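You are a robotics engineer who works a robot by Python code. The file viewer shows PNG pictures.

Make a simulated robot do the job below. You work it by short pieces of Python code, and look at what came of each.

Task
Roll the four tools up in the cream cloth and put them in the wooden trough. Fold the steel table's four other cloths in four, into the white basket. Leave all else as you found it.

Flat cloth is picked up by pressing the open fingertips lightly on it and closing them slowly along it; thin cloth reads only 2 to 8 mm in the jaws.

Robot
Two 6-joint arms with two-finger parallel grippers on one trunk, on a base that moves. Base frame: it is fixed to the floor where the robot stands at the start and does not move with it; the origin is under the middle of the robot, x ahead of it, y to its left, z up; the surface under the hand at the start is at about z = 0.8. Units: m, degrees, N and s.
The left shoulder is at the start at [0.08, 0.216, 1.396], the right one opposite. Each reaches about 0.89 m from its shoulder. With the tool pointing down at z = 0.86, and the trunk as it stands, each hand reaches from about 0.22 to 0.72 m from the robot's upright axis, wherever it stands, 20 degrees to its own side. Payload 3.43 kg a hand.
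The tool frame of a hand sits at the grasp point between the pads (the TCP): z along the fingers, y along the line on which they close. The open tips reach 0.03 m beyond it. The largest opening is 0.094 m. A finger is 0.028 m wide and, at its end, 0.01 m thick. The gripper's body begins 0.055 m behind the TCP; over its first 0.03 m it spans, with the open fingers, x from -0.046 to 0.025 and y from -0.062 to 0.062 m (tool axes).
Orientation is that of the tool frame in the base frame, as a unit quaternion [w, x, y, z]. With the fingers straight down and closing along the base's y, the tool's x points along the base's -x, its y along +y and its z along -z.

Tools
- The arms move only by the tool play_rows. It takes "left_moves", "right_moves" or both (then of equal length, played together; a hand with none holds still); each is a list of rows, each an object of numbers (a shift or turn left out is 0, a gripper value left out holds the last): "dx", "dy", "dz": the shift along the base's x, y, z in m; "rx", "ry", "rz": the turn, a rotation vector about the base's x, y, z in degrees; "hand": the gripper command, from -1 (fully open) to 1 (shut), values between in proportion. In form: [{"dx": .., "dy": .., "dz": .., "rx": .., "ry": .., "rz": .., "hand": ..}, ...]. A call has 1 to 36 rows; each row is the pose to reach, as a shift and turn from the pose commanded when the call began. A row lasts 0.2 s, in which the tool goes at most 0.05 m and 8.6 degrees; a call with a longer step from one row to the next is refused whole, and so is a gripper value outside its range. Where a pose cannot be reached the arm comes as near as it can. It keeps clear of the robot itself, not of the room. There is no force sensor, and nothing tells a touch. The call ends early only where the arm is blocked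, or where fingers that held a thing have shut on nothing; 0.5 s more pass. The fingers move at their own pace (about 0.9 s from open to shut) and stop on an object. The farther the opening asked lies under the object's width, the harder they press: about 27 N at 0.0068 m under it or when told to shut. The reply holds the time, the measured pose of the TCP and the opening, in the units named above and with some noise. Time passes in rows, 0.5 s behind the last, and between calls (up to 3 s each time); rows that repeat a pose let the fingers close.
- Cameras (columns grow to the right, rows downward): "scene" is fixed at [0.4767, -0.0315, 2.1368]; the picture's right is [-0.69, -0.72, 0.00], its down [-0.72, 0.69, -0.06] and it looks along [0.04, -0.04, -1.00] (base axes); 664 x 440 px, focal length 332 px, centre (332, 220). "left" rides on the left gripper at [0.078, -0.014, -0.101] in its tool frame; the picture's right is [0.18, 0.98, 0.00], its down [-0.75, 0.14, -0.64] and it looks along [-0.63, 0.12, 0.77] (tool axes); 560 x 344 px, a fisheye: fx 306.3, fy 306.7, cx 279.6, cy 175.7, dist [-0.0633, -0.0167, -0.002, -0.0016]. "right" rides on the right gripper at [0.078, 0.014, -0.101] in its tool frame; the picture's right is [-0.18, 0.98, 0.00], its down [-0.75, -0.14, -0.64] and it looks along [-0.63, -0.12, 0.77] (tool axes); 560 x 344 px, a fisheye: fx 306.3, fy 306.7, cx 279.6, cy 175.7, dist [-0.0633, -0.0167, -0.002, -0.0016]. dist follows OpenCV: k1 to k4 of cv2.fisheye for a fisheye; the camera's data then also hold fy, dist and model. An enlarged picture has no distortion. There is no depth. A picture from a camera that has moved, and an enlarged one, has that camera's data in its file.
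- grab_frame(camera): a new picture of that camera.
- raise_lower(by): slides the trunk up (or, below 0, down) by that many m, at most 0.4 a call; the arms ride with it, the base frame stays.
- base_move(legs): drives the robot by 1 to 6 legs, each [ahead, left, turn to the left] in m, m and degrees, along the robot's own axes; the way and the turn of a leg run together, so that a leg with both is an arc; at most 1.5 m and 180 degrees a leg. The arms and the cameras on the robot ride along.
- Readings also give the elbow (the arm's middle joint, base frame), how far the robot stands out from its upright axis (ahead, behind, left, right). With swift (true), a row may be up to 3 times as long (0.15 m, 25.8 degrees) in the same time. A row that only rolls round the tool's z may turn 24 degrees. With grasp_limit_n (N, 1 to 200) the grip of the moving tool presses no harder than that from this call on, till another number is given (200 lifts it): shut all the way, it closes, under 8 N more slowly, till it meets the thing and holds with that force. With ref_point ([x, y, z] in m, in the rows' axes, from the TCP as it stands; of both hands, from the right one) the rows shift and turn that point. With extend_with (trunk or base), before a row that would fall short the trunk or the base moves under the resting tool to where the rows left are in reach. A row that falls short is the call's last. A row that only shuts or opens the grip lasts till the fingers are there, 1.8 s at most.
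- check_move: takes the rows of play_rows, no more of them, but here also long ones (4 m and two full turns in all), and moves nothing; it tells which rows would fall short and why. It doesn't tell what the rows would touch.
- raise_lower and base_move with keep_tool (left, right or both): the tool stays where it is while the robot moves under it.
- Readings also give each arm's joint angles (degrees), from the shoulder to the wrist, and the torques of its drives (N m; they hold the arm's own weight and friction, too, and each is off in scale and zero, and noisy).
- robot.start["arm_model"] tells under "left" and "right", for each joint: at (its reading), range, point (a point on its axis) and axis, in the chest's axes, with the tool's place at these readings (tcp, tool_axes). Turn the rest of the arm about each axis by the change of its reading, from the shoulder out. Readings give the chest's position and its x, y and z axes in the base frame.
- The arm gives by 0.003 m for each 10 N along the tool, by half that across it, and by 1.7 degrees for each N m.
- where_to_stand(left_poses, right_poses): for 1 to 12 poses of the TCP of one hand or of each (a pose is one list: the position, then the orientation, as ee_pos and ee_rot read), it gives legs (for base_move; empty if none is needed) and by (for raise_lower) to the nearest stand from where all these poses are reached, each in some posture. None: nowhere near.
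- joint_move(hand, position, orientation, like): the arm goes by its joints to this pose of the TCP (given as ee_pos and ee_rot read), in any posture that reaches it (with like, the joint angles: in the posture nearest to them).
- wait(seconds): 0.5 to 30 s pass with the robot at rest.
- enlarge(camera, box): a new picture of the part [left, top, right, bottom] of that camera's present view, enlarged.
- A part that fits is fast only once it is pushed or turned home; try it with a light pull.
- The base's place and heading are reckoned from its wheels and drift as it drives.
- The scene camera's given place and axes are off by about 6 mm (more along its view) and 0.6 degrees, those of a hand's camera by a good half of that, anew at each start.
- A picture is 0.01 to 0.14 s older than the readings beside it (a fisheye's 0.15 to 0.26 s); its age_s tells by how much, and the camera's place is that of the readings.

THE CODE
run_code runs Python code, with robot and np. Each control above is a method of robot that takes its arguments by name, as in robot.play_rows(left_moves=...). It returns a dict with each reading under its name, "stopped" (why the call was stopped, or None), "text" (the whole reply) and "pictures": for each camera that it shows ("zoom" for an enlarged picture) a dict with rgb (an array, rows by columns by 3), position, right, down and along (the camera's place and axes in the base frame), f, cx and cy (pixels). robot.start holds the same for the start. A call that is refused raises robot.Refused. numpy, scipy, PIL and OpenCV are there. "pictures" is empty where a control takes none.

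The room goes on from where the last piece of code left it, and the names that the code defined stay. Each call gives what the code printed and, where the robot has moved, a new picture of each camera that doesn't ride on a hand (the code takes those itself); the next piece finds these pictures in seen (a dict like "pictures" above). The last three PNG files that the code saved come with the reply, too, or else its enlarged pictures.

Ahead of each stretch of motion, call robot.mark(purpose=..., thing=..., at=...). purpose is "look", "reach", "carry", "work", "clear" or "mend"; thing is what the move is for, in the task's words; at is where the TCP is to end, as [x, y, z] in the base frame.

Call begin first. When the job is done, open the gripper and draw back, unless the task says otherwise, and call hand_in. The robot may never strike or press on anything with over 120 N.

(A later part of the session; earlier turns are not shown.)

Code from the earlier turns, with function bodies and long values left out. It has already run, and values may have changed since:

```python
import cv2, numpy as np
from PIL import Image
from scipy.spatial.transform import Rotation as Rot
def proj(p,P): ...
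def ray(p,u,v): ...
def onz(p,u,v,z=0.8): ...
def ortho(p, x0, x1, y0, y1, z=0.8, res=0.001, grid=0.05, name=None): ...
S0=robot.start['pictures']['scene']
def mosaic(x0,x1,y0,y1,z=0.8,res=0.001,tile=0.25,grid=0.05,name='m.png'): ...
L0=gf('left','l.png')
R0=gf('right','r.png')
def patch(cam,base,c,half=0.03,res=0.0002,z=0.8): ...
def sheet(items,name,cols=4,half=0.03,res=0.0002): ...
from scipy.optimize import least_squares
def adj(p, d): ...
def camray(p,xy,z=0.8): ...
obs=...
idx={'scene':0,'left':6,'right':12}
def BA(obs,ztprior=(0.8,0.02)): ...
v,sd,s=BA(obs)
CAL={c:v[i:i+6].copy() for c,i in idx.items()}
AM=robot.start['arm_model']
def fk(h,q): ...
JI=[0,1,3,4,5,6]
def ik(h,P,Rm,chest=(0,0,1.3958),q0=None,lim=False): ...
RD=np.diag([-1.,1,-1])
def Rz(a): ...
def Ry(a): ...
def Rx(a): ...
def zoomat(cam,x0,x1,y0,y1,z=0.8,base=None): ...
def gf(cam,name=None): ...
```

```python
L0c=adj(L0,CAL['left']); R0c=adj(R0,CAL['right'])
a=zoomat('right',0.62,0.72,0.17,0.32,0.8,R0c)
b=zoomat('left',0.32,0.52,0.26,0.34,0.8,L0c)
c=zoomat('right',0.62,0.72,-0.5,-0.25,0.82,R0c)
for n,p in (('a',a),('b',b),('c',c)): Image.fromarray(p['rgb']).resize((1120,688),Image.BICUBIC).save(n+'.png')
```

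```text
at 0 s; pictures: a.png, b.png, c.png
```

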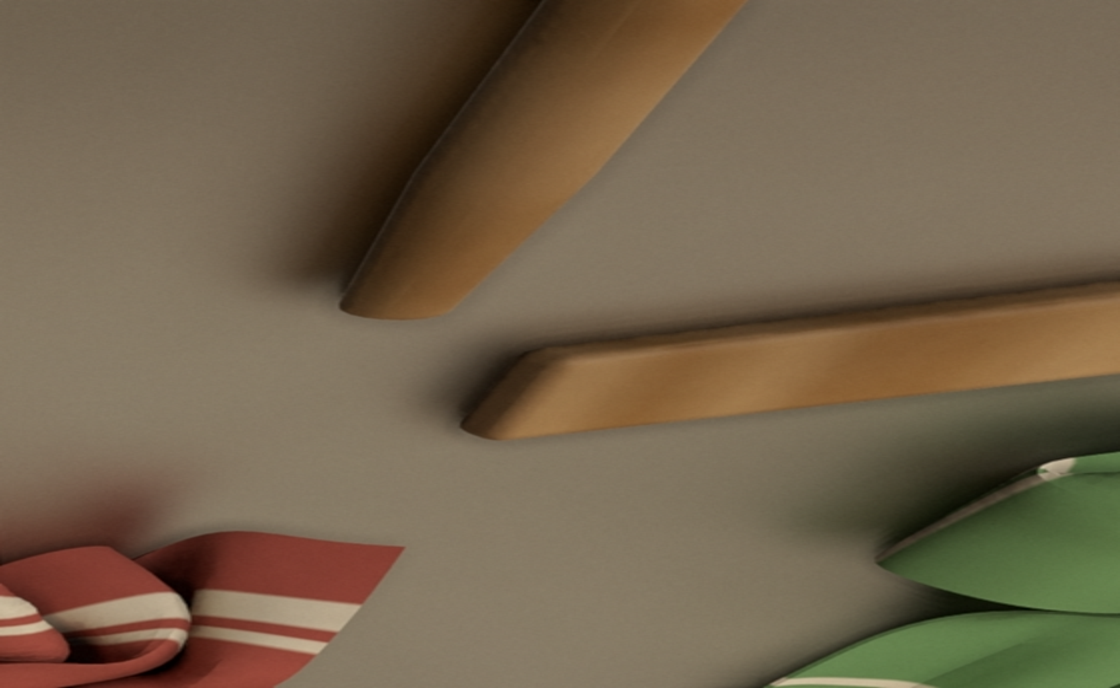

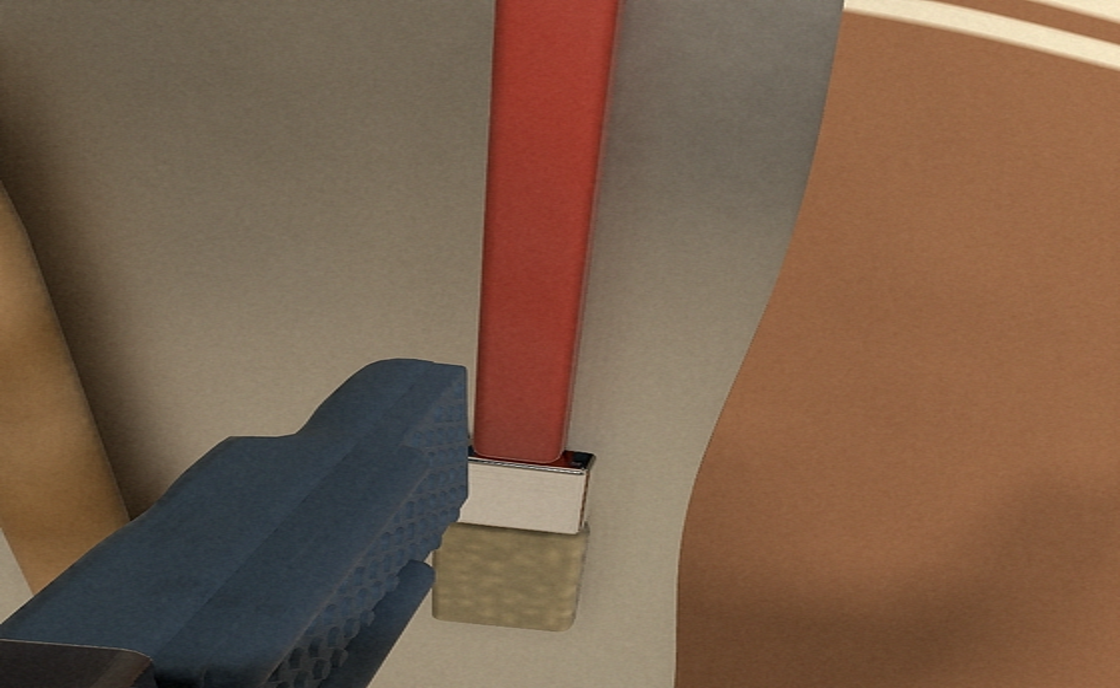

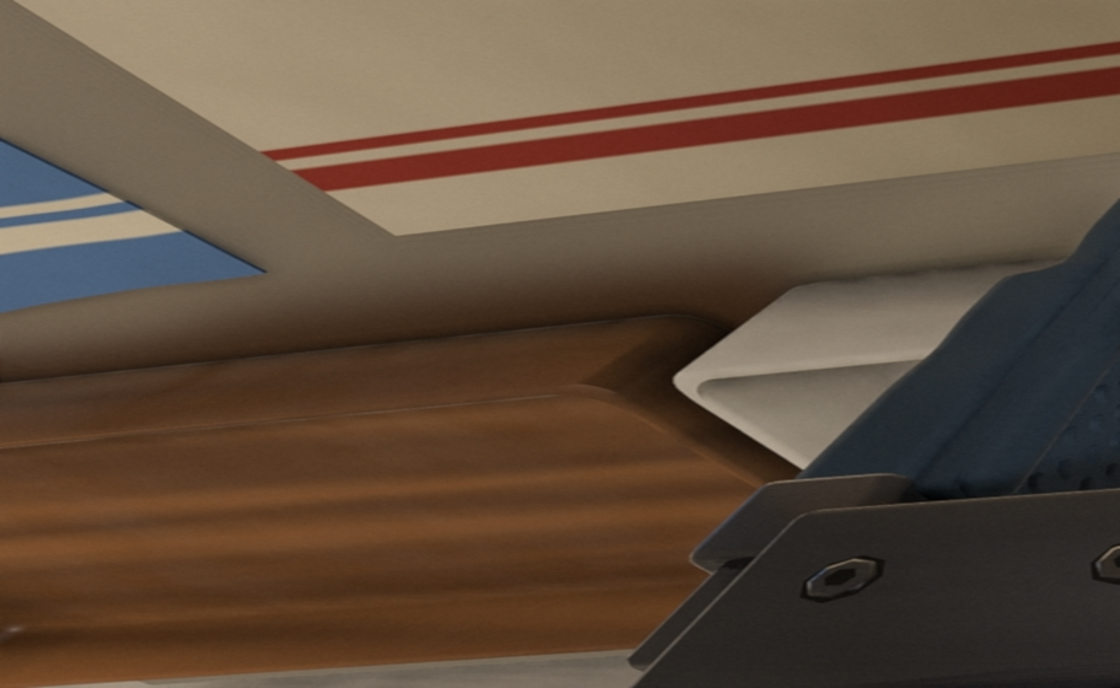

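```python
from scipy.interpolate import PchipInterpolator
def q2R(q): return Rot.from_quat([q[1],q[2],q[3],q[0]]).as_matrix()
def R2q(R): q=Rot.from_matrix(R).as_quat(); return [q[3],q[0],q[1],q[2]]
ST={'r':robot.start}
CMD={}
def sync(r=None,hands=('left','right')):
    r=r or ST['r']
    for h in hands:
        w=CMD.get(h,{}).get('w',0.094)
        CMD[h]={'p':np.array(r[h+'_ee_pos'],float),'R':q2R(r[h+'_ee_rot']),'w':w}
sync()
def O(yaw=0,ty=0,tx=0):
    # yaw about z, then tilt: ty>0 fingers point to +x, tx>0 fingers point to +y
    return Rx(tx)@Ry(-ty)@Rz(yaw)@RD
def tip2tcp(p,R,d=0.03): return np.array(p,float)-R[:,2]*d
def show(r):
    ST['r']=r
    for h in ('left','right'):
        p=np.array(r[h+'_ee_pos']); e=p-CMD[h]['p']; er=np.degrees(Rot.from_matrix(q2R(r[h+'_ee_rot'])@CMD[h]['R'].T).as_rotvec())
        print(h,p,'err mm',np.round(e*1000,1),'deg',np.round(er,1),'w',r[h+'_grip_width'],'q',r[h+'_joint angles'],'tq',r[h+'_joint torques'])
    print('stopped',r['stopped'],'t',r['clock'],'chest',r['chest position'],'base',r['robot x, y, heading'])
def build(h,wps,N):
    # wps: (row, pos or None, R or None, width or None)
    c=CMD[h]; T=[0];P=[c['p']];V=[np.zeros(3)];TW=[0];W=[c['w']]
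    for t,p,R,w in wps:
        T.append(t); P.append(P[-1] if p is None else np.array(p,float))
        V.append(V[-1] if R is None else Rot.from_matrix(R@c['R'].T).as_rotvec())
        TW.append(t); W.append(W[-1] if w is None else w)
    T2=[-1]+T+[max(N,T[-1])+1]
    fp=PchipInterpolator(T2,np.array([P[0]]+P+[P[-1]])); fv=PchipInterpolator(T2,np.array([V[0]]+V+[V[-1]]))
    out=[]
    for k in range(1,N+1):
        out.append((fp(k),Rot.from_rotvec(fv(k)).as_matrix()@c['R'],float(np.interp(k,TW,W))))
    return out
def torows(h,seq):
    c=CMD[h]; rows=[]
    for p,R,w in seq:
        d=p-c['p']; v=np.degrees(Rot.from_matrix(R@c['R'].T).as_rotvec())
        rows.append(dict(dx=float(d[0]),dy=float(d[1]),dz=float(d[2]),rx=float(v[0]),ry=float(v[1]),rz=float(v[2]),hand=float(np.clip(1-w/0.047,-1,1))))
    return rows
def steps(h,seq):
    c=CMD[h]; pp,pr=c['p'],c['R']; ms=mr=0
    for p,R,w in seq:
        ms=max(ms,np.linalg.norm(p-pp)); mr=max(mr,np.degrees(Rot.from_matrix(R@pr.T).magnitude())); pp,pr=p,R
    return ms,mr
def simik(h,seq):
    r=ST['r']; q=np.array(r[h+'_joint angles'],float); ch=np.array(r['chest position']); CA=np.array(r['chest axes']).T
    Q=[];E=[]
    for p,R,w in seq:
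        q,e=ik(h,CA.T@(p-ch),CA.T@R,chest=(0,0,0),q0=q); Q.append(q);E.append(e)
    Q=np.array(Q); return Q,np.array(E)
def play(L=None,R=None,dry=False,seqs=None,**kw):
    if seqs is None:
        N=max([w[-1][0] for w in (L,R) if w])
        seqs={h:build(h,w,N) for h,w in (('left',L),('right',R)) if w}
    args={h+'_moves':torows(h,s) for h,s in seqs.items()}
    if dry:
        for h,s in seqs.items():
            Q,E=simik(h,s); print(h,'n',len(s),'step %.3f %.1f'%steps(h,s),'ikerr %.2f'%E.max(),'qmin',np.round(Q.min(0)),'qmax',np.round(Q.max(0)))
        try: print(robot.check_move(**args)['text'][:900])
        except robot.Refused as e: print('refused',e)
        return seqs
    r=robot.play_rows(**args,**kw)
    for h,s in seqs.items(): CMD[h]={'p':s[-1][0].copy(),'R':s[-1][1].copy(),'w':s[-1][2]}
    show(r)
    if r['stopped']: print(r['text'])
    return r
def trunk(by,**kw):
    r=robot.raise_lower(by=by,**kw)
    if not kw:
        for h in CMD: CMD[h]['p']=CMD[h]['p']+[0,0,by]
    show(r); return r
LW=[(14,[0.6695,0.397,0.935],O(-87.5),0.046)]
RW=[(14,[0.4855,0.2098,0.935],O(0.5),0.052)]
play(LW,RW,dry=True);
```

```text
left n 14 step 0.033 9.3 ikerr 0.00 qmin [  17.   -3.    0.   38.    0. -114. -105.] qmax [ 25.  50.   0. 117.   0. -87. -26.]
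right n 14 step 0.031 0.1 ikerr 0.00 qmin [ -46.   27.    0.   53.   -0. -112.   18.] qmax [-18.  42.   0.  85.  -0. -95.  46.]
every row is in reach
at 0 s; pictures: scene
```

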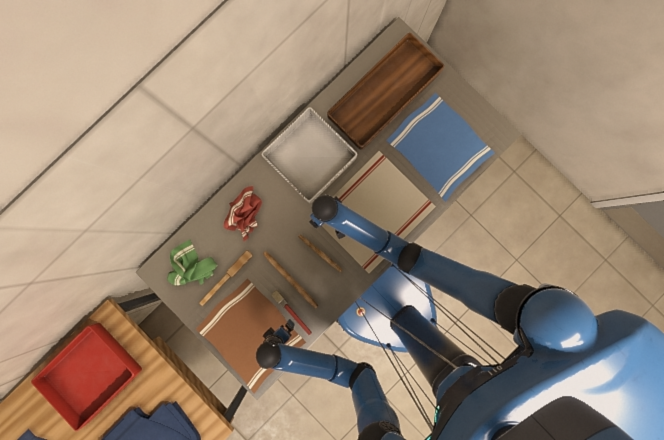

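```python
robot.mark(purpose='reach',thing='spatula and long rolling pin (tools)',at=[0.6695,0.397,0.824])
LW=[(16,[0.6695,0.397,0.935],O(-87.5),0.046)]
RW=[(16,[0.4855,0.2098,0.935],O(0.5),0.052)]
play(LW,RW)
L1=gf('left'); R1=gf('right')
ortho(L1,0.45,0.92,0.05,0.6,z=0.793,res=0.0007,name='l.png');
ortho(R1,0.38,0.8,-0.15,0.55,z=0.793,res=0.0007,name='r.png');
```

```text
left [0.6696 0.3969 0.9347] err mm [ 0.1 -0.1 -0.3] deg [ 0.2 -0.1  0.3] w 0.046 q [17.0, 49.7, 0.0, 38.0, -0.3, -87.5, -104.3] tq [-0.93, 22.82, -0.3, 7.61, -0.05, -0.01, 0.04]
right [0.4857 0.21   0.9353] err mm [0.2 0.2 0.3] deg [-0.   0.3 -0.2] w 0.052 q [-46.3, 41.8, 0.0, 53.1, 0.2, -95.1, 45.9] tq [1.17, 20.66, 0.61, 8.0, 0.13, -0.21, -0.06]
stopped None t 3.7 chest [0.0002, 0.0002, 1.3958] base [0.0018, -0.0007, 0.2]
at 4 s; pictures: scene, l.png, r.png
```

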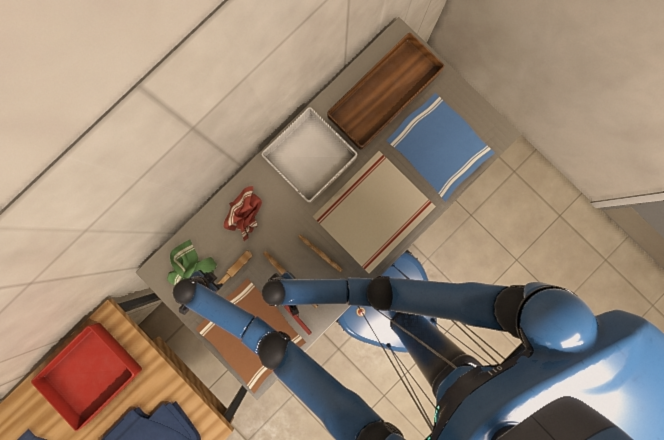

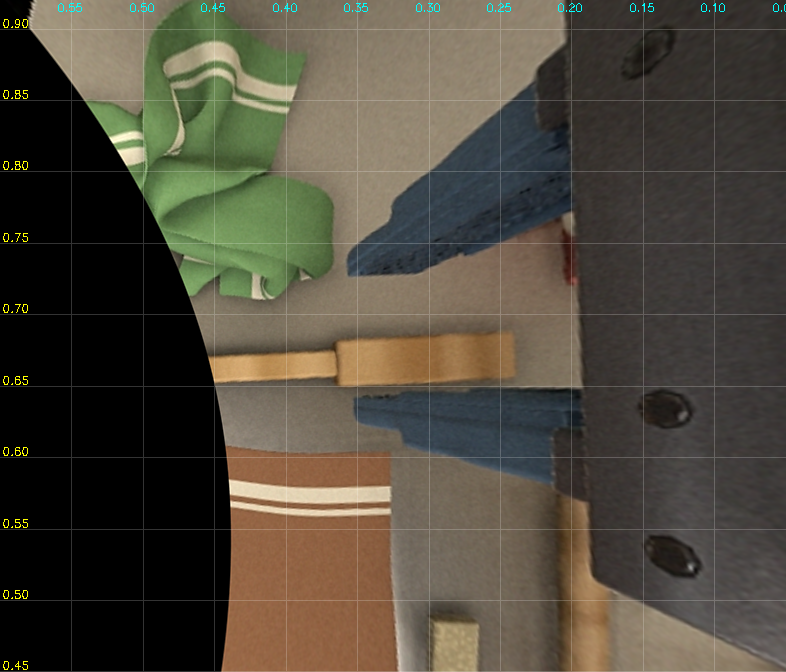

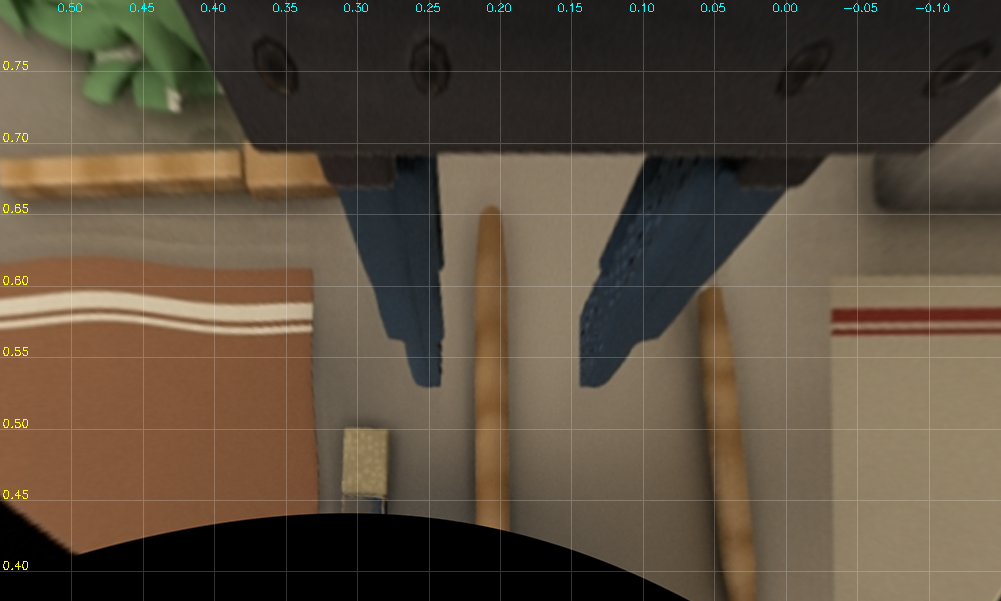

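```python
Sc=adj(S0,CAL['scene'])
def patch(cam,base,c,half=0.03,res=0.0002,z=0.793):
    p=zoomat(cam,c[0]-half,c[0]+half,c[1]-half,c[1]+half,z,base)
    n=int(round(2*half/res)); xs=c[0]+half-(np.arange(n)+.5)*res; ys=c[1]+half-(np.arange(n)+.5)*res
    X,Y=np.meshgrid(xs,ys,indexing='ij')
    uv=proj(p,np.stack([X,Y,np.full_like(X,z)],-1)).astype(np.float32)
    im=cv2.remap(p['rgb'],uv[...,0]-.5,uv[...,1]-.5,cv2.INTER_CUBIC)
    return im,p
sheet([('scene',Sc,(0.59,0.33)),('left',L1,(0.59,0.33)),('right',R1,(0.59,0.33)),('right',R1,(0.59,-0.03)),
       ('scene',Sc,(0.59,-0.03)),('scene',Sc,(0.30,-0.03)),('left',L1,(0.88,0.39)),('scene',Sc,(0.88,0.39)),
       ('left',L1,(0.48,0.29)),('right',R1,(0.48,0.29)),('scene',Sc,(0.48,0.29)),('right',R1,(0.59,0.61))],'s.png')
```

```text
at 4 s; pictures: s.png
```

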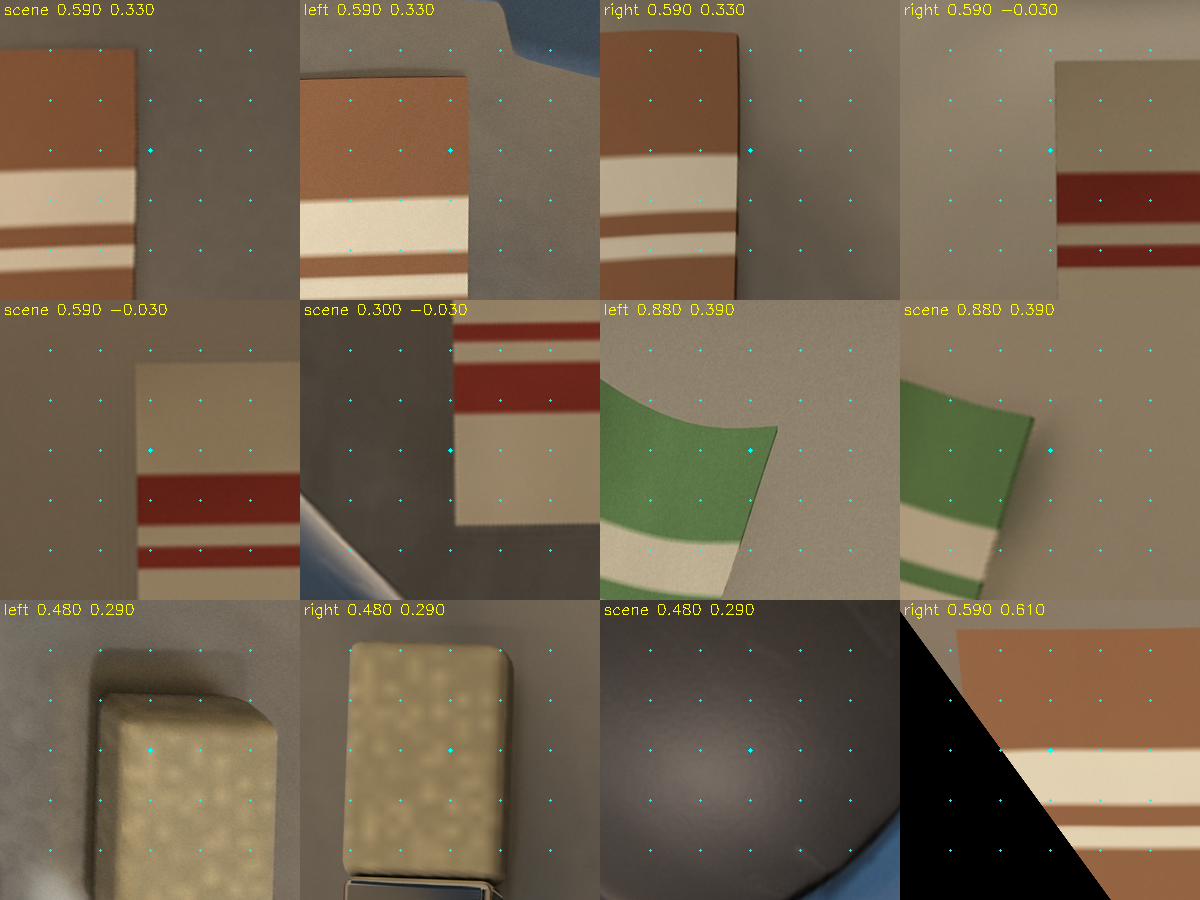

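```python
def unadj(p,d):
    B=np.stack([p['right'],p['down'],p['along']],1); A=B@Rot.from_rotvec(d[3:]).as_matrix().T
    q=dict(p); q['position']=p['position']-A@d[:3]; q['right'],q['down'],q['along']=A.T; return q
def ob(cam,pc,c,px,z=0.793,half=0.03,res=0.0002):
    xy=(c[0]+half-px[1]*res,c[1]+half-px[0]*res); cr=camray(pc,xy,z); p=unadj(pc,CAL[cam])
    d=np.stack([p['right'],p['down'],p['along']],1)@cr; hit=p['position']+d*(0.8-p['position'][2])/d[2]
    return (cam,p,tuple(hit[:2]))
obs2=[o for o in obs if o[0] not in('E','A','A2','D')]+[
 ('A',None,obs[0][2],0.001),('A2',None,obs[1][2],0.001),('D',None,obs[4][2],0.001),
 ('E',0.0015,obs[5][2][1:]+[ob('scene',Sc,(0.59,-0.03),(137,175)),ob('right',R1,(0.59,-0.03),(156,172))],0.001),
 ('I',None,[ob('scene',Sc,(0.59,0.33),(135,168)),ob('left',L1,(0.59,0.33),(168,196)),ob('right',R1,(0.59,0.33),(137,154))],0.001),
 ('J',None,[ob('scene',Sc,(0.88,0.39),(133,117)),ob('left',L1,(0.88,0.39),(177,126))],0.001)]
v,sd,s=BA(obs2)
print(v[:18].reshape(3,6),v[18],sd[18],s.cost); 
for o,P,S in zip(obs2,v[19:].reshape(-1,3),sd[19:].reshape(-1,3)): print(o[0],P,S)
```

```text
[[-0.0037  0.0005  0.0096 -0.0069 -0.0082 -0.0012]
 [ 0.     -0.0021 -0.0022  0.0034 -0.0015  0.0004]
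 [ 0.0009 -0.0007 -0.0007  0.0016  0.0007 -0.0018]] 0.7936520570401076 0.0019395744071998289 4.2009618393618124
B [0.2357 0.6292 0.7937] [0.0018 0.0024 0.002 ]
C [ 0.6093 -0.4047  0.7951] [0.0019 0.0022 0.0021]
F [0.4493 0.3073 0.8062] [0.0013 0.0011 0.0022]
G [0.5857 0.0654 0.8037] [0.0016 0.0014 0.002 ]
H [0.6324 0.2106 0.8083] [0.0017 0.002  0.0034]
A [0.2606 0.6189 0.7969] [0.0018 0.0029 0.003 ]
A2 [0.2838 0.6172 0.7972] [0.0017 0.0029 0.003 ]
D [ 0.62   -0.4548  0.7943] [0.0021 0.0027 0.0025]
E [ 0.5818 -0.0257  0.7951] [0.0014 0.0013 0.0018]
I [0.5819 0.3315 0.7983] [0.0011 0.001  0.0022]
J [0.8776 0.3903 0.801 ] [0.0018 0.0015 0.0028]
at 4 s; pictures: none, as the robot has not moved
```

```python
CAL={c:v[i:i+6].copy() for c,i in idx.items()}; ZT=0.7935; Sc=adj(S0,CAL['scene'])
trunk(-0.095)
L2=gf('left'); R2=gf('right')
def mk(im,p,pts,col=(0,255,255),s=2):
    for P in pts:
        u,v=proj(p,P); cv2.circle(im,(int(round(u*s)),int(round(v*s))),3,col,-1)
def handview(h,name,pts=()):
    p=gf(h); im=cv2.resize(p['rgb'],None,fx=2,fy=2,interpolation=cv2.INTER_CUBIC); mk(im,p,pts)
    Image.fromarray(im).save(name); return p
ortho(L2,0.6,0.76,0.25,0.45,z=0.803,res=0.0003,grid=0.02,name='l.png');
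ortho(R2,0.44,0.65,0.12,0.32,z=0.805,res=0.0003,grid=0.02,name='r.png');
```

```text
left [0.6694 0.3965 0.84  ] err mm [-0.1 -0.5 -0. ] deg [0.3 0.  0.3] w 0.046 q [17.0, 49.7, 0.0, 38.1, -0.2, -87.7, -104.2] tq [-0.48, 23.67, -0.26, 6.97, -0.03, 0.07, -0.03]
right [0.4859 0.2098 0.841 ] err mm [0.4 0.  1. ] deg [-0.   0.2 -0. ] w 0.052 q [-46.3, 41.7, 0.0, 53.4, 0.2, -95.2, 45.8] tq [0.97, 22.27, 0.58, 6.92, -0.1, 0.01, -0.13]
stopped None t 5.4 chest [0.0, -0.0, 1.3005] base [0.0018, -0.0007, 0.2]
at 5 s; pictures: scene, l.png, r.png
```

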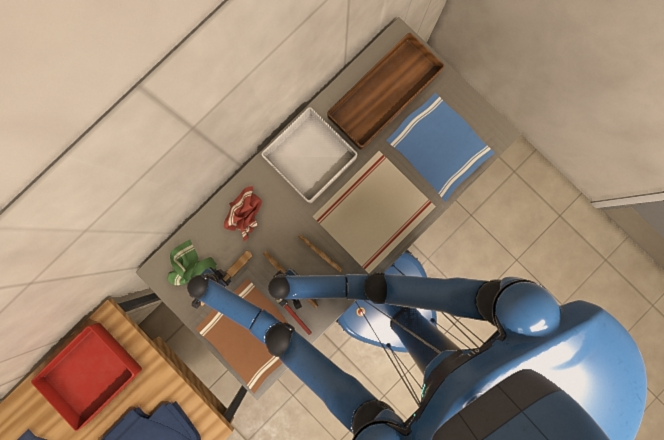

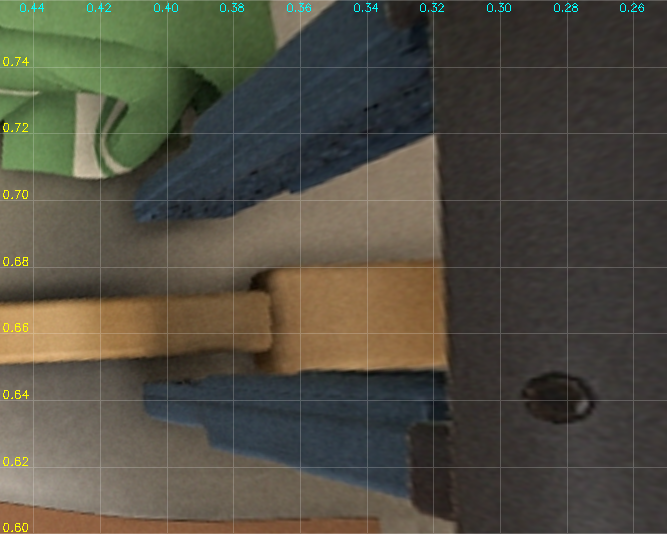

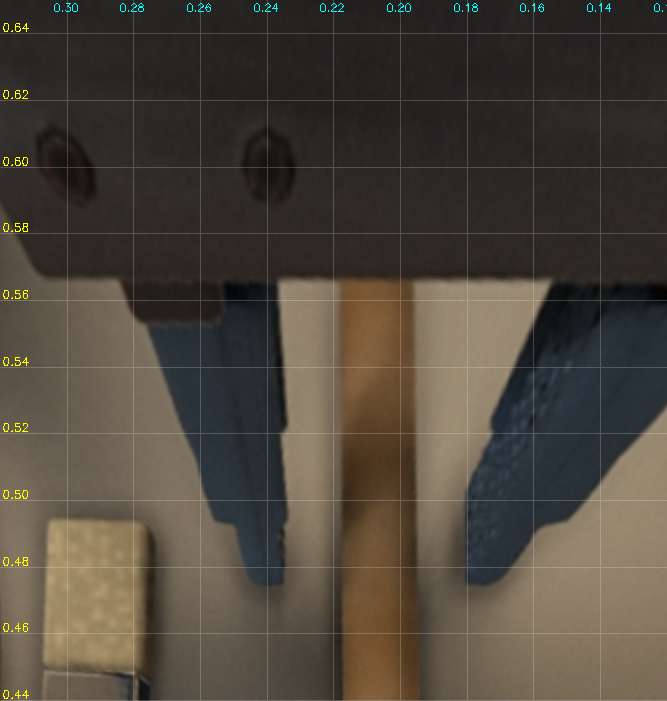

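```python
play([(3,[0.6625,0.396,0.8255],None,None),(4,None,None,0.0)],[(3,[0.4835,0.2082,0.8275],None,None),(4,None,None,0.0)])
handview('left','l.png'); handview('right','r.png');
```

```text
left [0.6606 0.3962 0.8298] err mm [-1.9  0.2  4.3] deg [ 0.   0.  -0.2] w 0.0169 q [17.2, 48.1, 0.0, 39.1, 0.0, -87.3, -105.0] tq [-1.51, 19.84, -0.15, 5.83, 0.24, 0.98, 0.0]
right [0.4816 0.2082 0.8302] err mm [-1.9  0.   2.7] deg [ 0.  0. -0.] w 0.0211 q [-46.4, 41.1, 0.0, 52.5, 0.0, -93.6, 46.0] tq [2.16, 18.54, 1.21, 6.27, -0.18, 0.03, -0.11]
stopped None t 7.2 chest [-0.0021, -0.0006, 1.3005] base [0.0016, -0.0007, 0.2]
at 7 s; pictures: scene, l.png, r.png
```

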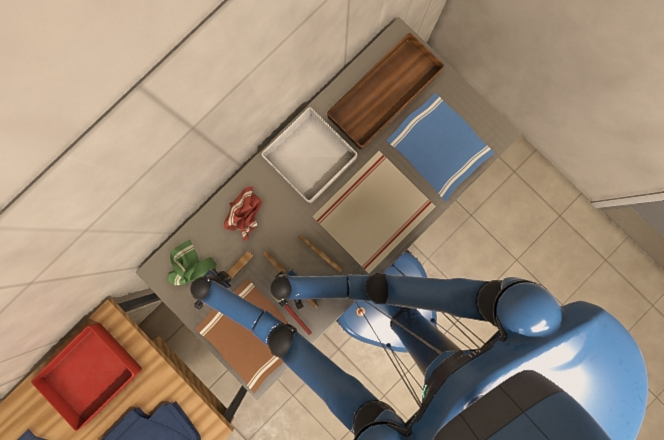

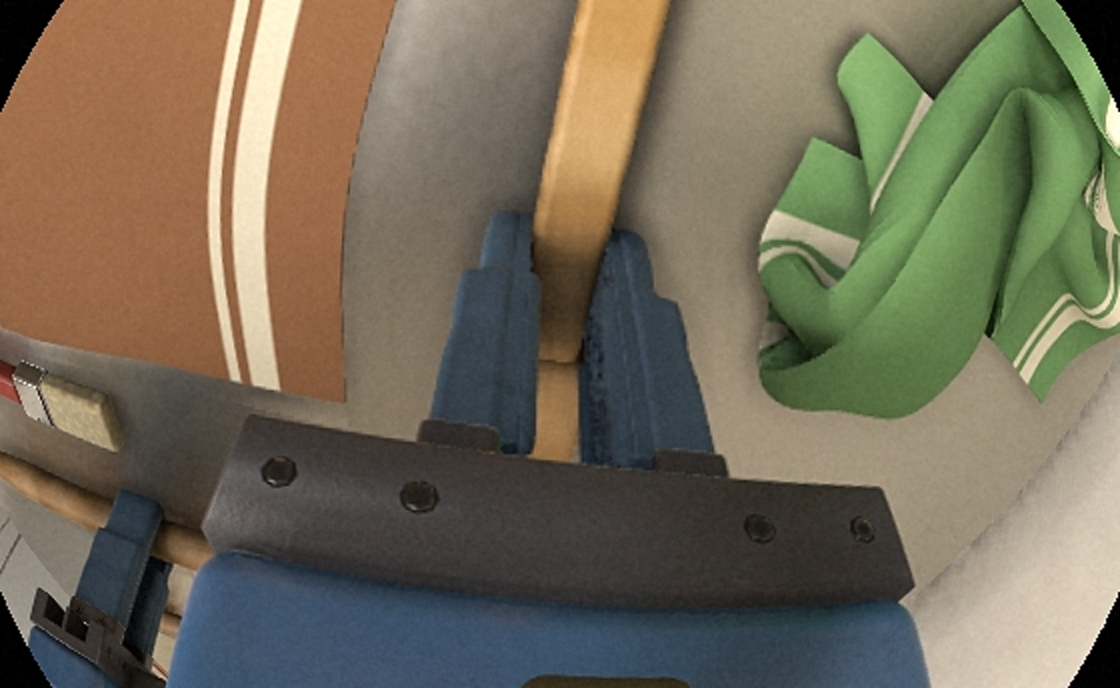

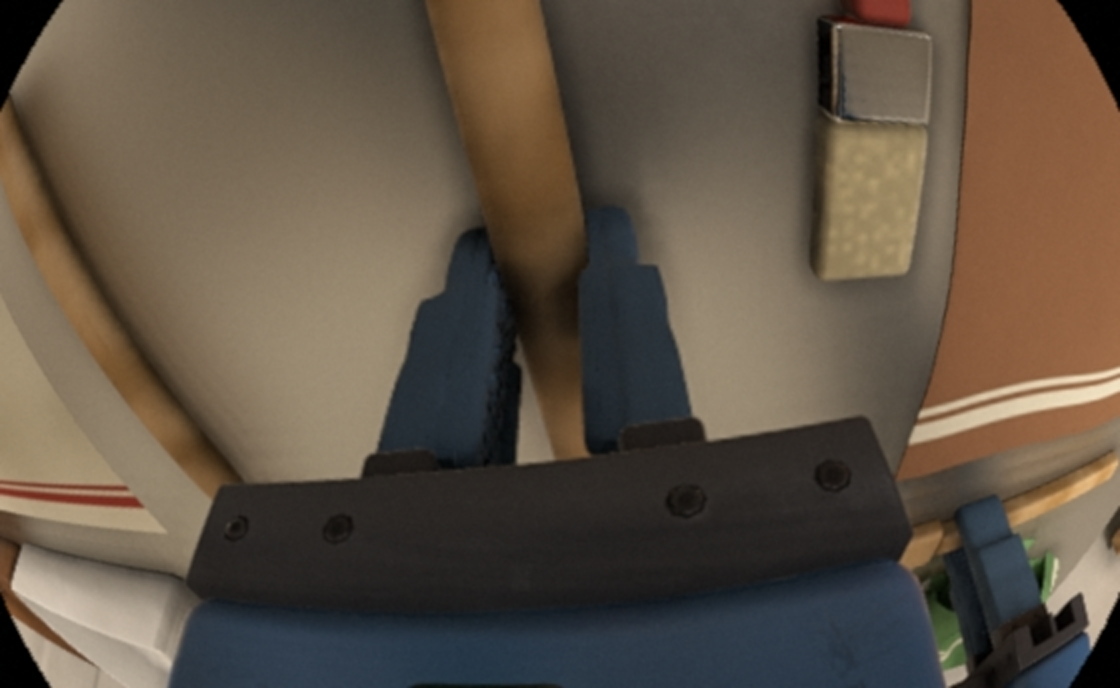

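```python
def BA(obs,ztprior=(0.8,0.0005),extra=None):
    def res(v):
        r=[]
        sig=np.r_[[.005,.005,.010],[np.radians(.5)]*3,[.003,.003,.005],[np.radians(.35)]*3,[.003,.003,.005],[np.radians(.35)]*3]
        r+=list(v[:18]/sig); zt=v[18]; r.append((zt-ztprior[0])/ztprior[1])
        for k,(n,h,l,s) in enumerate(obs):
            P=v[19+3*k:22+3*k]
            if h is not None: r.append((P[2]-zt-h)/0.001)
            for cam,p,xy in l:
                q=adj(p,v[idx[cam]:idx[cam]+6]); c=camray(p,xy)
                d=np.stack([q['right'],q['down'],q['along']],1)@c
                hit=q['position']+d*(P[2]-q['position'][2])/d[2]
                r+=list((hit[:2]-P[:2])/s)
        if extra: r+=list(extra(v))
        return np.array(r)
    v0=np.r_[np.zeros(18),0.8,np.concatenate([[*o[2][-1][2],0.8] for o in obs])]
    s=least_squares(res,v0); C=np.linalg.inv(s.jac.T@s.jac)
    return s.x,np.sqrt(np.diag(C)),s
v,sd,s=BA(obs2)
print(v[:18].reshape(3,6),v[18],sd[18],s.cost); 
for o,P,S in zip(obs2,v[19:].reshape(-1,3),sd[19:].reshape(-1,3)): print(o[0],P,S)
robot.mark(purpose='carry',thing='long rolling pin and spatula (tools) onto the cream cloth',at=[0.431,-0.213,0.834])
trunk(0.095)
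# fingertip pictures for hand camera calibration
FT={}
for h in ('left','right'):
    FT[h]=robot.enlarge(camera=h,box=[190,80,370,190])['pictures']['zoom']
```

```text
[[-0.0023  0.0014  0.0041 -0.0062 -0.0088 -0.0013]
 [-0.0001  0.0002 -0.0073  0.0003 -0.0014  0.0009]
 [ 0.0013  0.0012 -0.0054 -0.0015 -0.0009 -0.0031]] 0.7998896034287196 0.000493818497692915 3.4691472940061776
B [0.2351 0.6284 0.7998] [0.002  0.0025 0.0011]
C [ 0.6086 -0.4046  0.8012] [0.0021 0.0024 0.0011]
F [0.4485 0.3071 0.8119] [0.0014 0.0012 0.0021]
G [0.5848 0.065  0.8096] [0.0017 0.0014 0.0015]
H [0.6318 0.2107 0.8127] [0.0018 0.0021 0.0035]
A [0.2599 0.6185 0.8026] [0.002  0.003  0.0027]
A2 [0.283  0.6168 0.8029] [0.0019 0.0029 0.0026]
D [ 0.6192 -0.4547  0.8006] [0.0023 0.0029 0.0017]
E [ 0.5809 -0.0257  0.8012] [0.0016 0.0013 0.001 ]
I [0.5813 0.3317 0.803 ] [0.0012 0.001  0.002 ]
J [0.8772 0.3906 0.8066] [0.0019 0.0016 0.0026]
left [0.6624 0.3961 0.9194] err mm [-0.1  0.1 -1.1] deg [ 0.   0.  -0.2] w 0.0169 q [17.2, 48.1, 0.0, 38.4, 0.0, -86.5, -104.9] tq [-0.39, 23.2, -0.37, 7.27, -0.03, -0.1, -0.02]
right [0.4837 0.2079 0.9219] err mm [ 0.2 -0.3 -0.6] deg [-0.   0.1 -0. ] w 0.0211 q [-46.4, 41.0, 0.0, 52.2, 0.0, -93.2, 45.9] tq [0.79, 21.01, 1.49, 8.64, 0.06, -0.13, -0.16]
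stopped None t 8.9 chest [0.0008, 0.0004, 1.396] base [0.0017, -0.0007, 0.2]
at 9 s; pictures: scene, 093_zoom.png, 094_zoom.png
```

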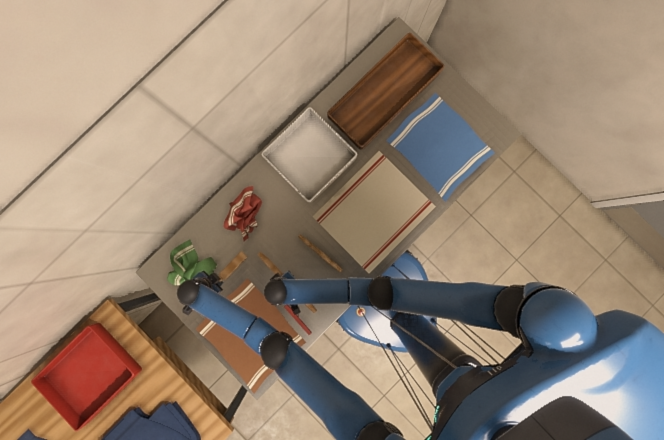

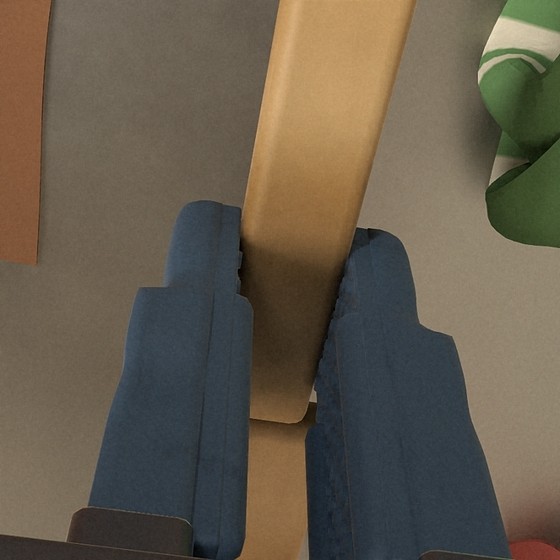

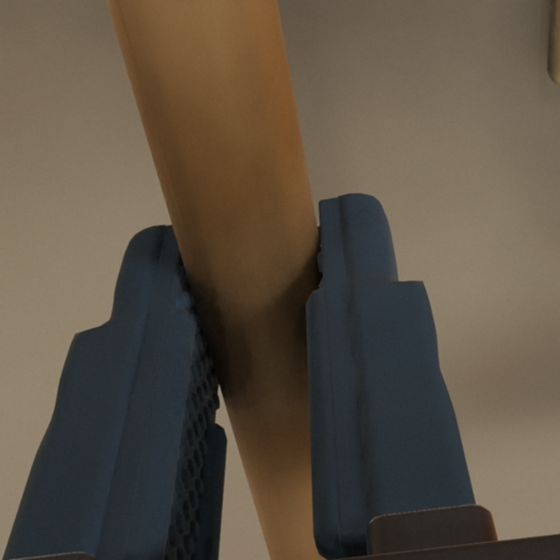

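```python
CAL={c:v[i:i+6].copy() for c,i in idx.items()}; ZT=0.800; Sc=adj(S0,CAL['scene'])
YC=-0.2175
RW=[(15,[0.430,YC+0.02,0.89],O(86),None),(19,[0.429,YC,0.845],O(90.5),None),(22,[0.429,YC,0.8335],None,None),(23,None,None,None)]
LW=[(3,None,None,None),(23,[0.43,0.15,0.905],O(-89.5),None)]
play(LW,RW,dry=True)
```

```text
left n 23 step 0.025 0.1 ikerr 0.00 qmin [ -11.    1.    0.   38.   -0. -110. -105.] qmax [ 17.  48.   0. 109.  -0. -87. -79.]
right n 23 step 0.039 8.1 ikerr 0.00 qmin [ -46.   -1.    0.   54.   -0. -110.  -91.] qmax [  0.  40.   0. 108.   0. -94.  45.]
every row is in reach
at 9 s; pictures: scene
```

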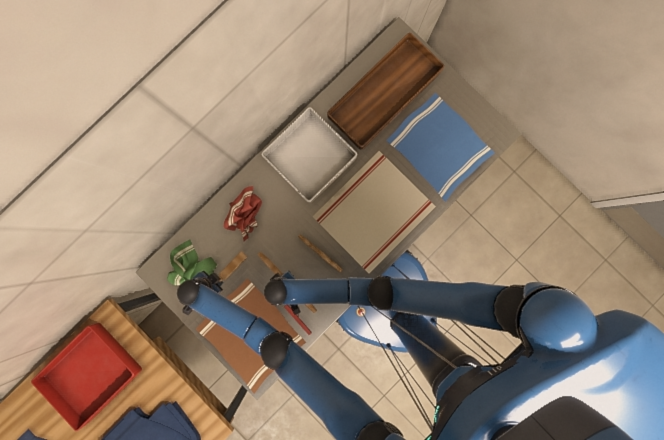

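```python
play(LW,RW)
handview('right','r.png');
```

```text
left [0.4299 0.1499 0.9052] err mm [-0.1 -0.1  0.2] deg [-0.1  0.2 -0. ] w 0.0169 q [-10.6, 1.4, 0.0, 108.9, 0.2, -110.5, -78.9] tq [-1.03, 9.12, -0.02, 6.83, 0.07, 0.07, 0.0]
right [ 0.4288 -0.218   0.8333] err mm [-0.2 -0.5 -0.2] deg [ 0.2  0.  -0.2] w 0.0211 q [0.5, -1.3, 0.0, 98.9, 0.1, -97.6, -90.8] tq [0.73, 8.28, 0.74, 8.67, 0.07, -0.07, -0.02]
stopped None t 13.8 chest [0.0003, -0.0001, 1.396] base [0.0018, -0.0007, 0.2]
at 14 s; pictures: scene, r.png
```

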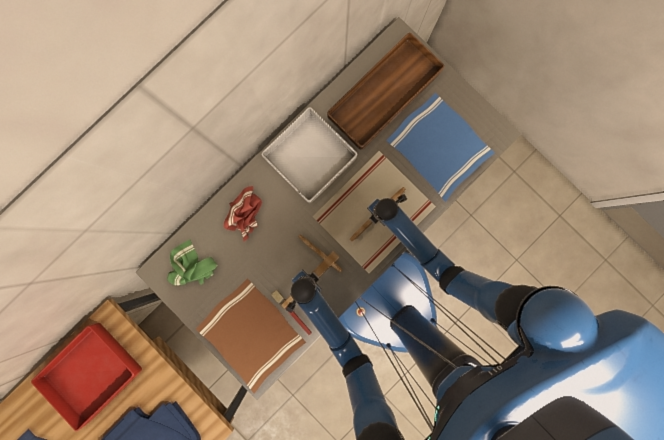

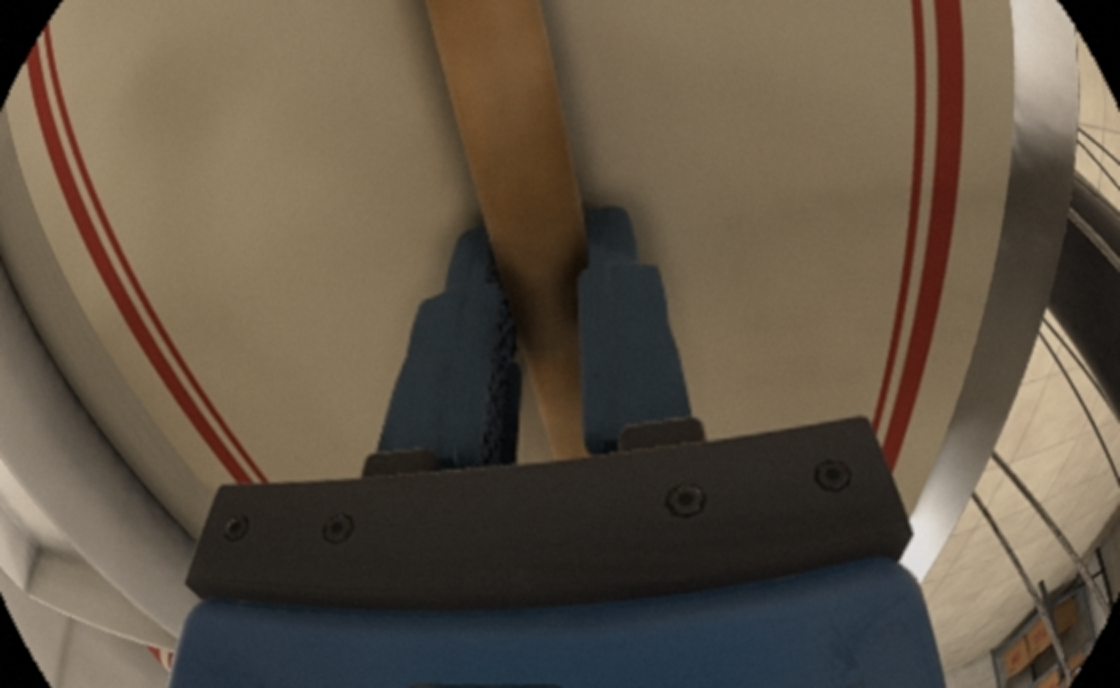

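```python
Rw1=gf('right')
robot.mark(purpose='clear',thing='long rolling pin (tool)',at=[0.42,-0.47,0.91])
play(R=[(1,[0.429,YC,0.832],None,None),(2,None,None,0.029),(5,[0.429,YC,0.875],None,0.03)])
robot.mark(purpose='carry',thing='spatula (tool) onto the cream cloth',at=[0.394,YC,0.833])
play([(2,None,None,None),(14,[0.392,YC+0.002,0.865],O(-89.5),None)],[(11,[0.43,-0.47,0.91],O(60),0.046)])
Lp=gf('left'); ortho(Lp,0.27,0.62,-0.45,-0.1,z=0.81,res=0.0004,grid=0.02,name='l.png');
mosaic(0.26,0.64,-0.44,0.0,z=0.81,res=0.0005,grid=0.02,name='m.png');
```

```text
left [0.4301 0.1499 0.9051] err mm [ 0.1 -0.1  0.1] deg [-0.1  0.2 -0.1] w 0.0169 q [-10.5, 1.4, 0.0, 108.9, 0.2, -110.5, -79.0] tq [-0.4, 9.71, -0.18, 7.11, -0.04, -0.04, -0.02]
right [ 0.4288 -0.2175  0.8752] err mm [-0.2  0.   0.2] deg [ 0.2  0.  -0.2] w 0.0291 q [0.4, -0.7, 0.0, 105.9, 0.1, -105.1, -90.7] tq [0.95, 9.05, 0.55, 7.98, 0.03, -0.19, -0.1]
stopped None t 15.6 chest [0.0003, -0.0, 1.396] base [0.0018, -0.0007, 0.2]
left [ 0.3917 -0.216   0.8649] err mm [-0.3 -0.5 -0.1] deg [-0.2  0.2 -0.1] w 0.0169 q [-54.1, 30.1, 0.0, 60.9, 0.2, -91.0, -35.5] tq [-0.52, 19.12, -0.27, 7.01, 0.07, 0.03, 0.0]
right [ 0.4298 -0.4705  0.9102] err mm [-0.2 -0.5  0.2] deg [ 0.2  0.1 -0.1] w 0.046 q [36.1, 13.4, 0.0, 94.7, 0.1, -108.2, -96.0] tq [1.4, 13.63, 1.08, 7.25, -0.06, -0.17, -0.08]
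stopped None t 18.9 chest [0.0002, -0.0001, 1.396] base [0.0018, -0.0007, 0.2]
at 19 s; pictures: scene, l.png, m.png
```

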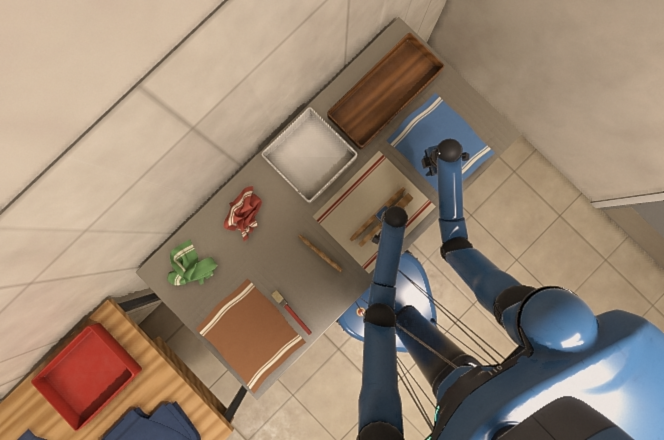

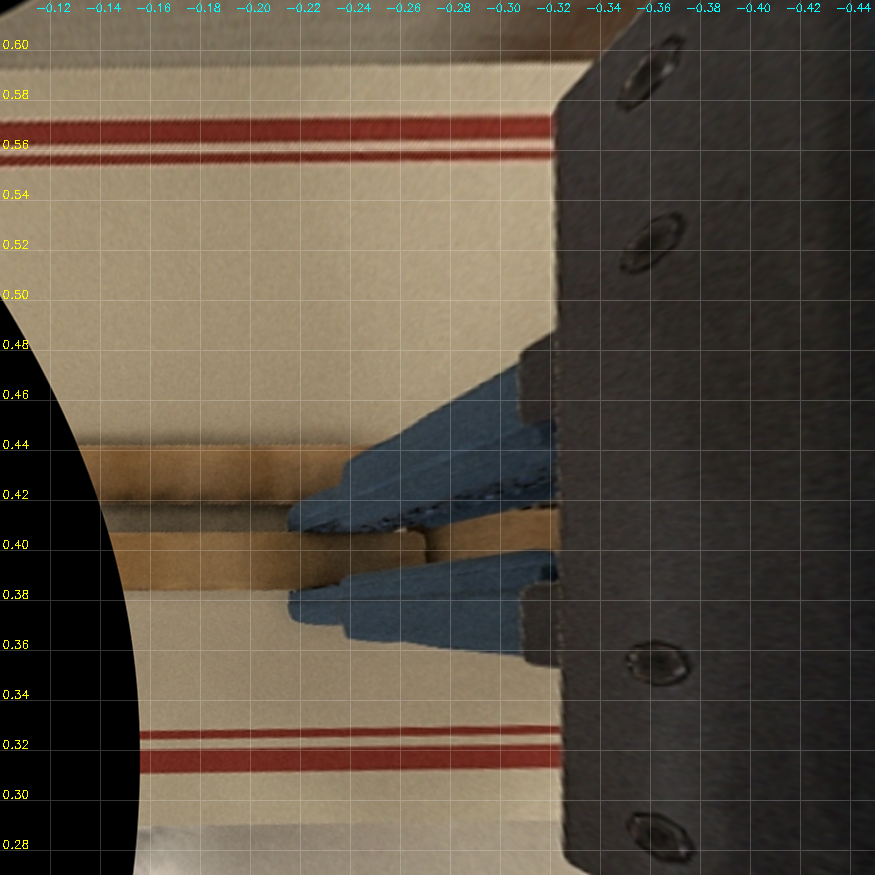

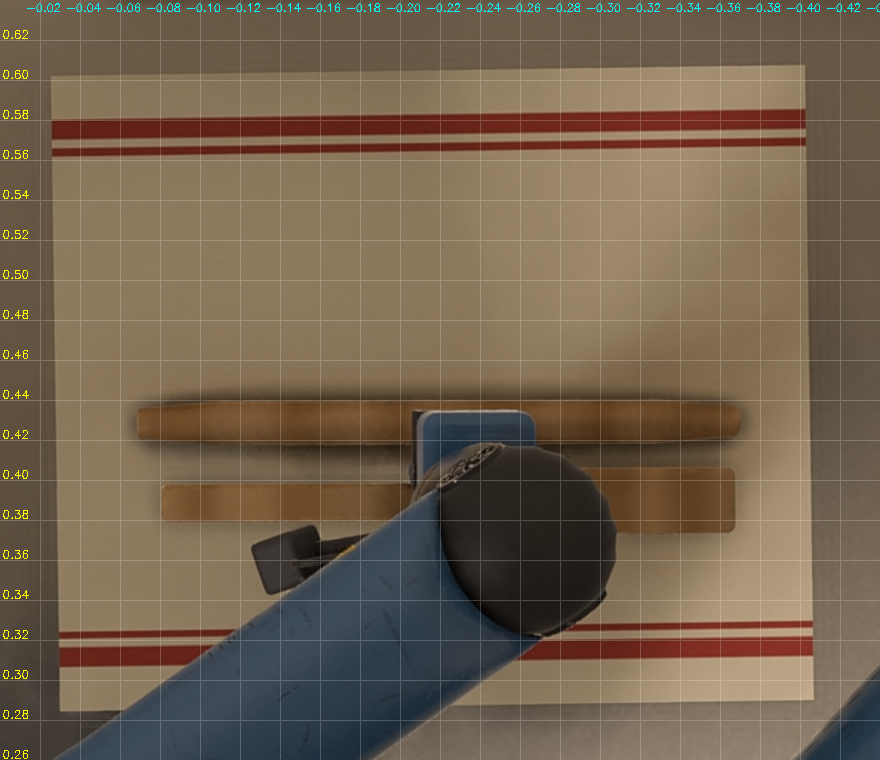

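```python
play([(4,[0.395,YC+0.002,0.8325],None,None),(5,None,None,None),(6,None,None,0.0235)])
robot.mark(purpose='reach',thing='brush (tool)',at=[0.402,0.295,0.8315])
play([(4,[0.395,YC+0.006,0.875],None,0.024),(16,[0.402,0.27,0.885],O(-6),0.036),(19,[0.402,0.295,0.86],O(-2),None)])
Lp=gf('left'); ortho(Lp,0.34,0.55,0.2,0.4,z=0.81,res=0.0003,grid=0.02,name='l.png');
mosaic(0.26,0.64,-0.44,0.1,z=0.81,res=0.0005,grid=0.02,name='m.png');
```

```text
left [ 0.3952 -0.2158  0.833 ] err mm [ 0.2 -0.3  0.5] deg [-0.1  0.2 -0.1] w 0.0238 q [-53.8, 31.7, 0.0, 52.4, 0.2, -84.2, -35.8] tq [-0.68, 18.47, 0.03, 6.96, 0.0, -0.11, 0.0]
right [ 0.4298 -0.4706  0.9102] err mm [-0.2 -0.6  0.2] deg [ 0.2  0.1 -0.1] w 0.046 q [36.1, 13.4, 0.0, 94.7, 0.1, -108.2, -96.0] tq [0.57, 12.73, 0.4, 7.43, 0.03, -0.04, -0.06]
stopped None t 20.3 chest [0.0003, -0.0002, 1.396] base [0.0018, -0.0007, 0.2]
Traceback (most recent call last):
  File "code19", line 4, in <module>
    play([(4,[0.395,YC+0.006,0.875],None,0.024),(16,[0.402,0.27,0.885],O(-6),0.036),(19,[0.402,0.295,0.86],O(-2),None)])
    ~~~~^^^^^^^^^^^^^^^^^^^^^^^^^^^^^^^^^^^^^^^^^^^^^^^^^^^^^^^^^^^^^^^^^^^^^^^^^^^^^^^^^^^^^^^^^^^^^^^^^^^^^^^^^^^^^^^^
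  File "code9", line 64, in play
    r=robot.play_rows(**args,**kw)
Refused: row 9 steps farther than a row can; nothing moved
at 20 s; pictures: scene
```

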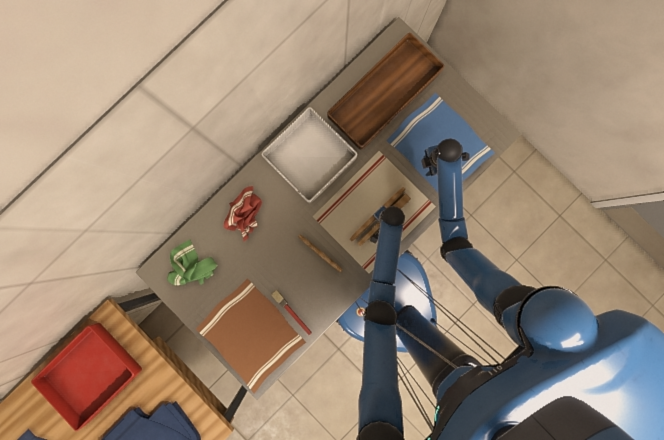

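```python
def mkseq(L,R):
    s=1.0
    while True:
        W={h:[(t*s,p,r,w) for t,p,r,w in x] for h,x in (('left',L),('right',R)) if x}
        N=int(np.ceil(max(x[-1][0] for x in W.values())-1e-9))
        seqs={h:build(h,x,N) for h,x in W.items()}
        if all(steps(h,q)[0]<0.0485 and steps(h,q)[1]<8.4 for h,q in seqs.items()): return seqs
        s*=1.04
def play(L=None,R=None,dry=False,seqs=None,chk=False,**kw):
    if seqs is None: seqs=mkseq(L,R)
    N=len(next(iter(seqs.values())))
    if dry:
        for h,s in seqs.items():
            Q,E=simik(h,s); print(h,'n',len(s),'step %.3f %.1f'%steps(h,s),'ikerr %.2f'%E.max(),'qmin',np.round(Q.min(0)),'qmax',np.round(Q.max(0)))
        if chk:
            try: print(robot.check_move(**{h+'_moves':torows(h,s[:36]) for h,s in seqs.items()})['text'][:900])
            except robot.Refused as e: print('refused',e)
        return
    for a in range(0,N,36):
        part={h:s[a:a+36] for h,s in seqs.items()}
        r=robot.play_rows(**{h+'_moves':torows(h,s) for h,s in part.items()},**kw)
        for h,s in part.items(): CMD[h]={'p':s[-1][0].copy(),'R':s[-1][1].copy(),'w':s[-1][2]}
        ST['r']=r
        if r['stopped']: break
    show(r)
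    if r['stopped']: print(r['text']); raise RuntimeError('stopped')
    return r
play([(3,[0.395,YC+0.006,0.875],None,0.024),(16,[0.402,0.27,0.885],O(-6),0.036),(19,[0.402,0.295,0.86],O(-2),None)])
Lp=gf('left'); ortho(Lp,0.34,0.55,0.2,0.4,z=0.81,res=0.0003,grid=0.02,name='l.png');
mosaic(0.26,0.64,-0.44,0.1,z=0.81,res=0.0005,grid=0.02,name='m.png');
```

```text
left [0.4013 0.2949 0.8598] err mm [-0.7 -0.1 -0.2] deg [-0.2  0.2  0.1] w 0.0358 q [14.0, -3.7, 0.0, 106.3, 0.2, -102.8, -16.0] tq [-0.52, 8.73, -0.2, 6.96, 0.02, 0.05, 0.02]
right [ 0.4297 -0.4705  0.9103] err mm [-0.3 -0.5  0.3] deg [ 0.2  0.1 -0.1] w 0.046 q [36.2, 13.4, 0.0, 94.7, 0.1, -108.2, -96.0] tq [1.27, 13.0, 0.69, 7.75, -0.08, -0.12, -0.07]
stopped None t 24.9 chest [0.0002, 0.0001, 1.396] base [0.0018, -0.0007, 0.2]
at 25 s; pictures: scene, l.png, m.png
```

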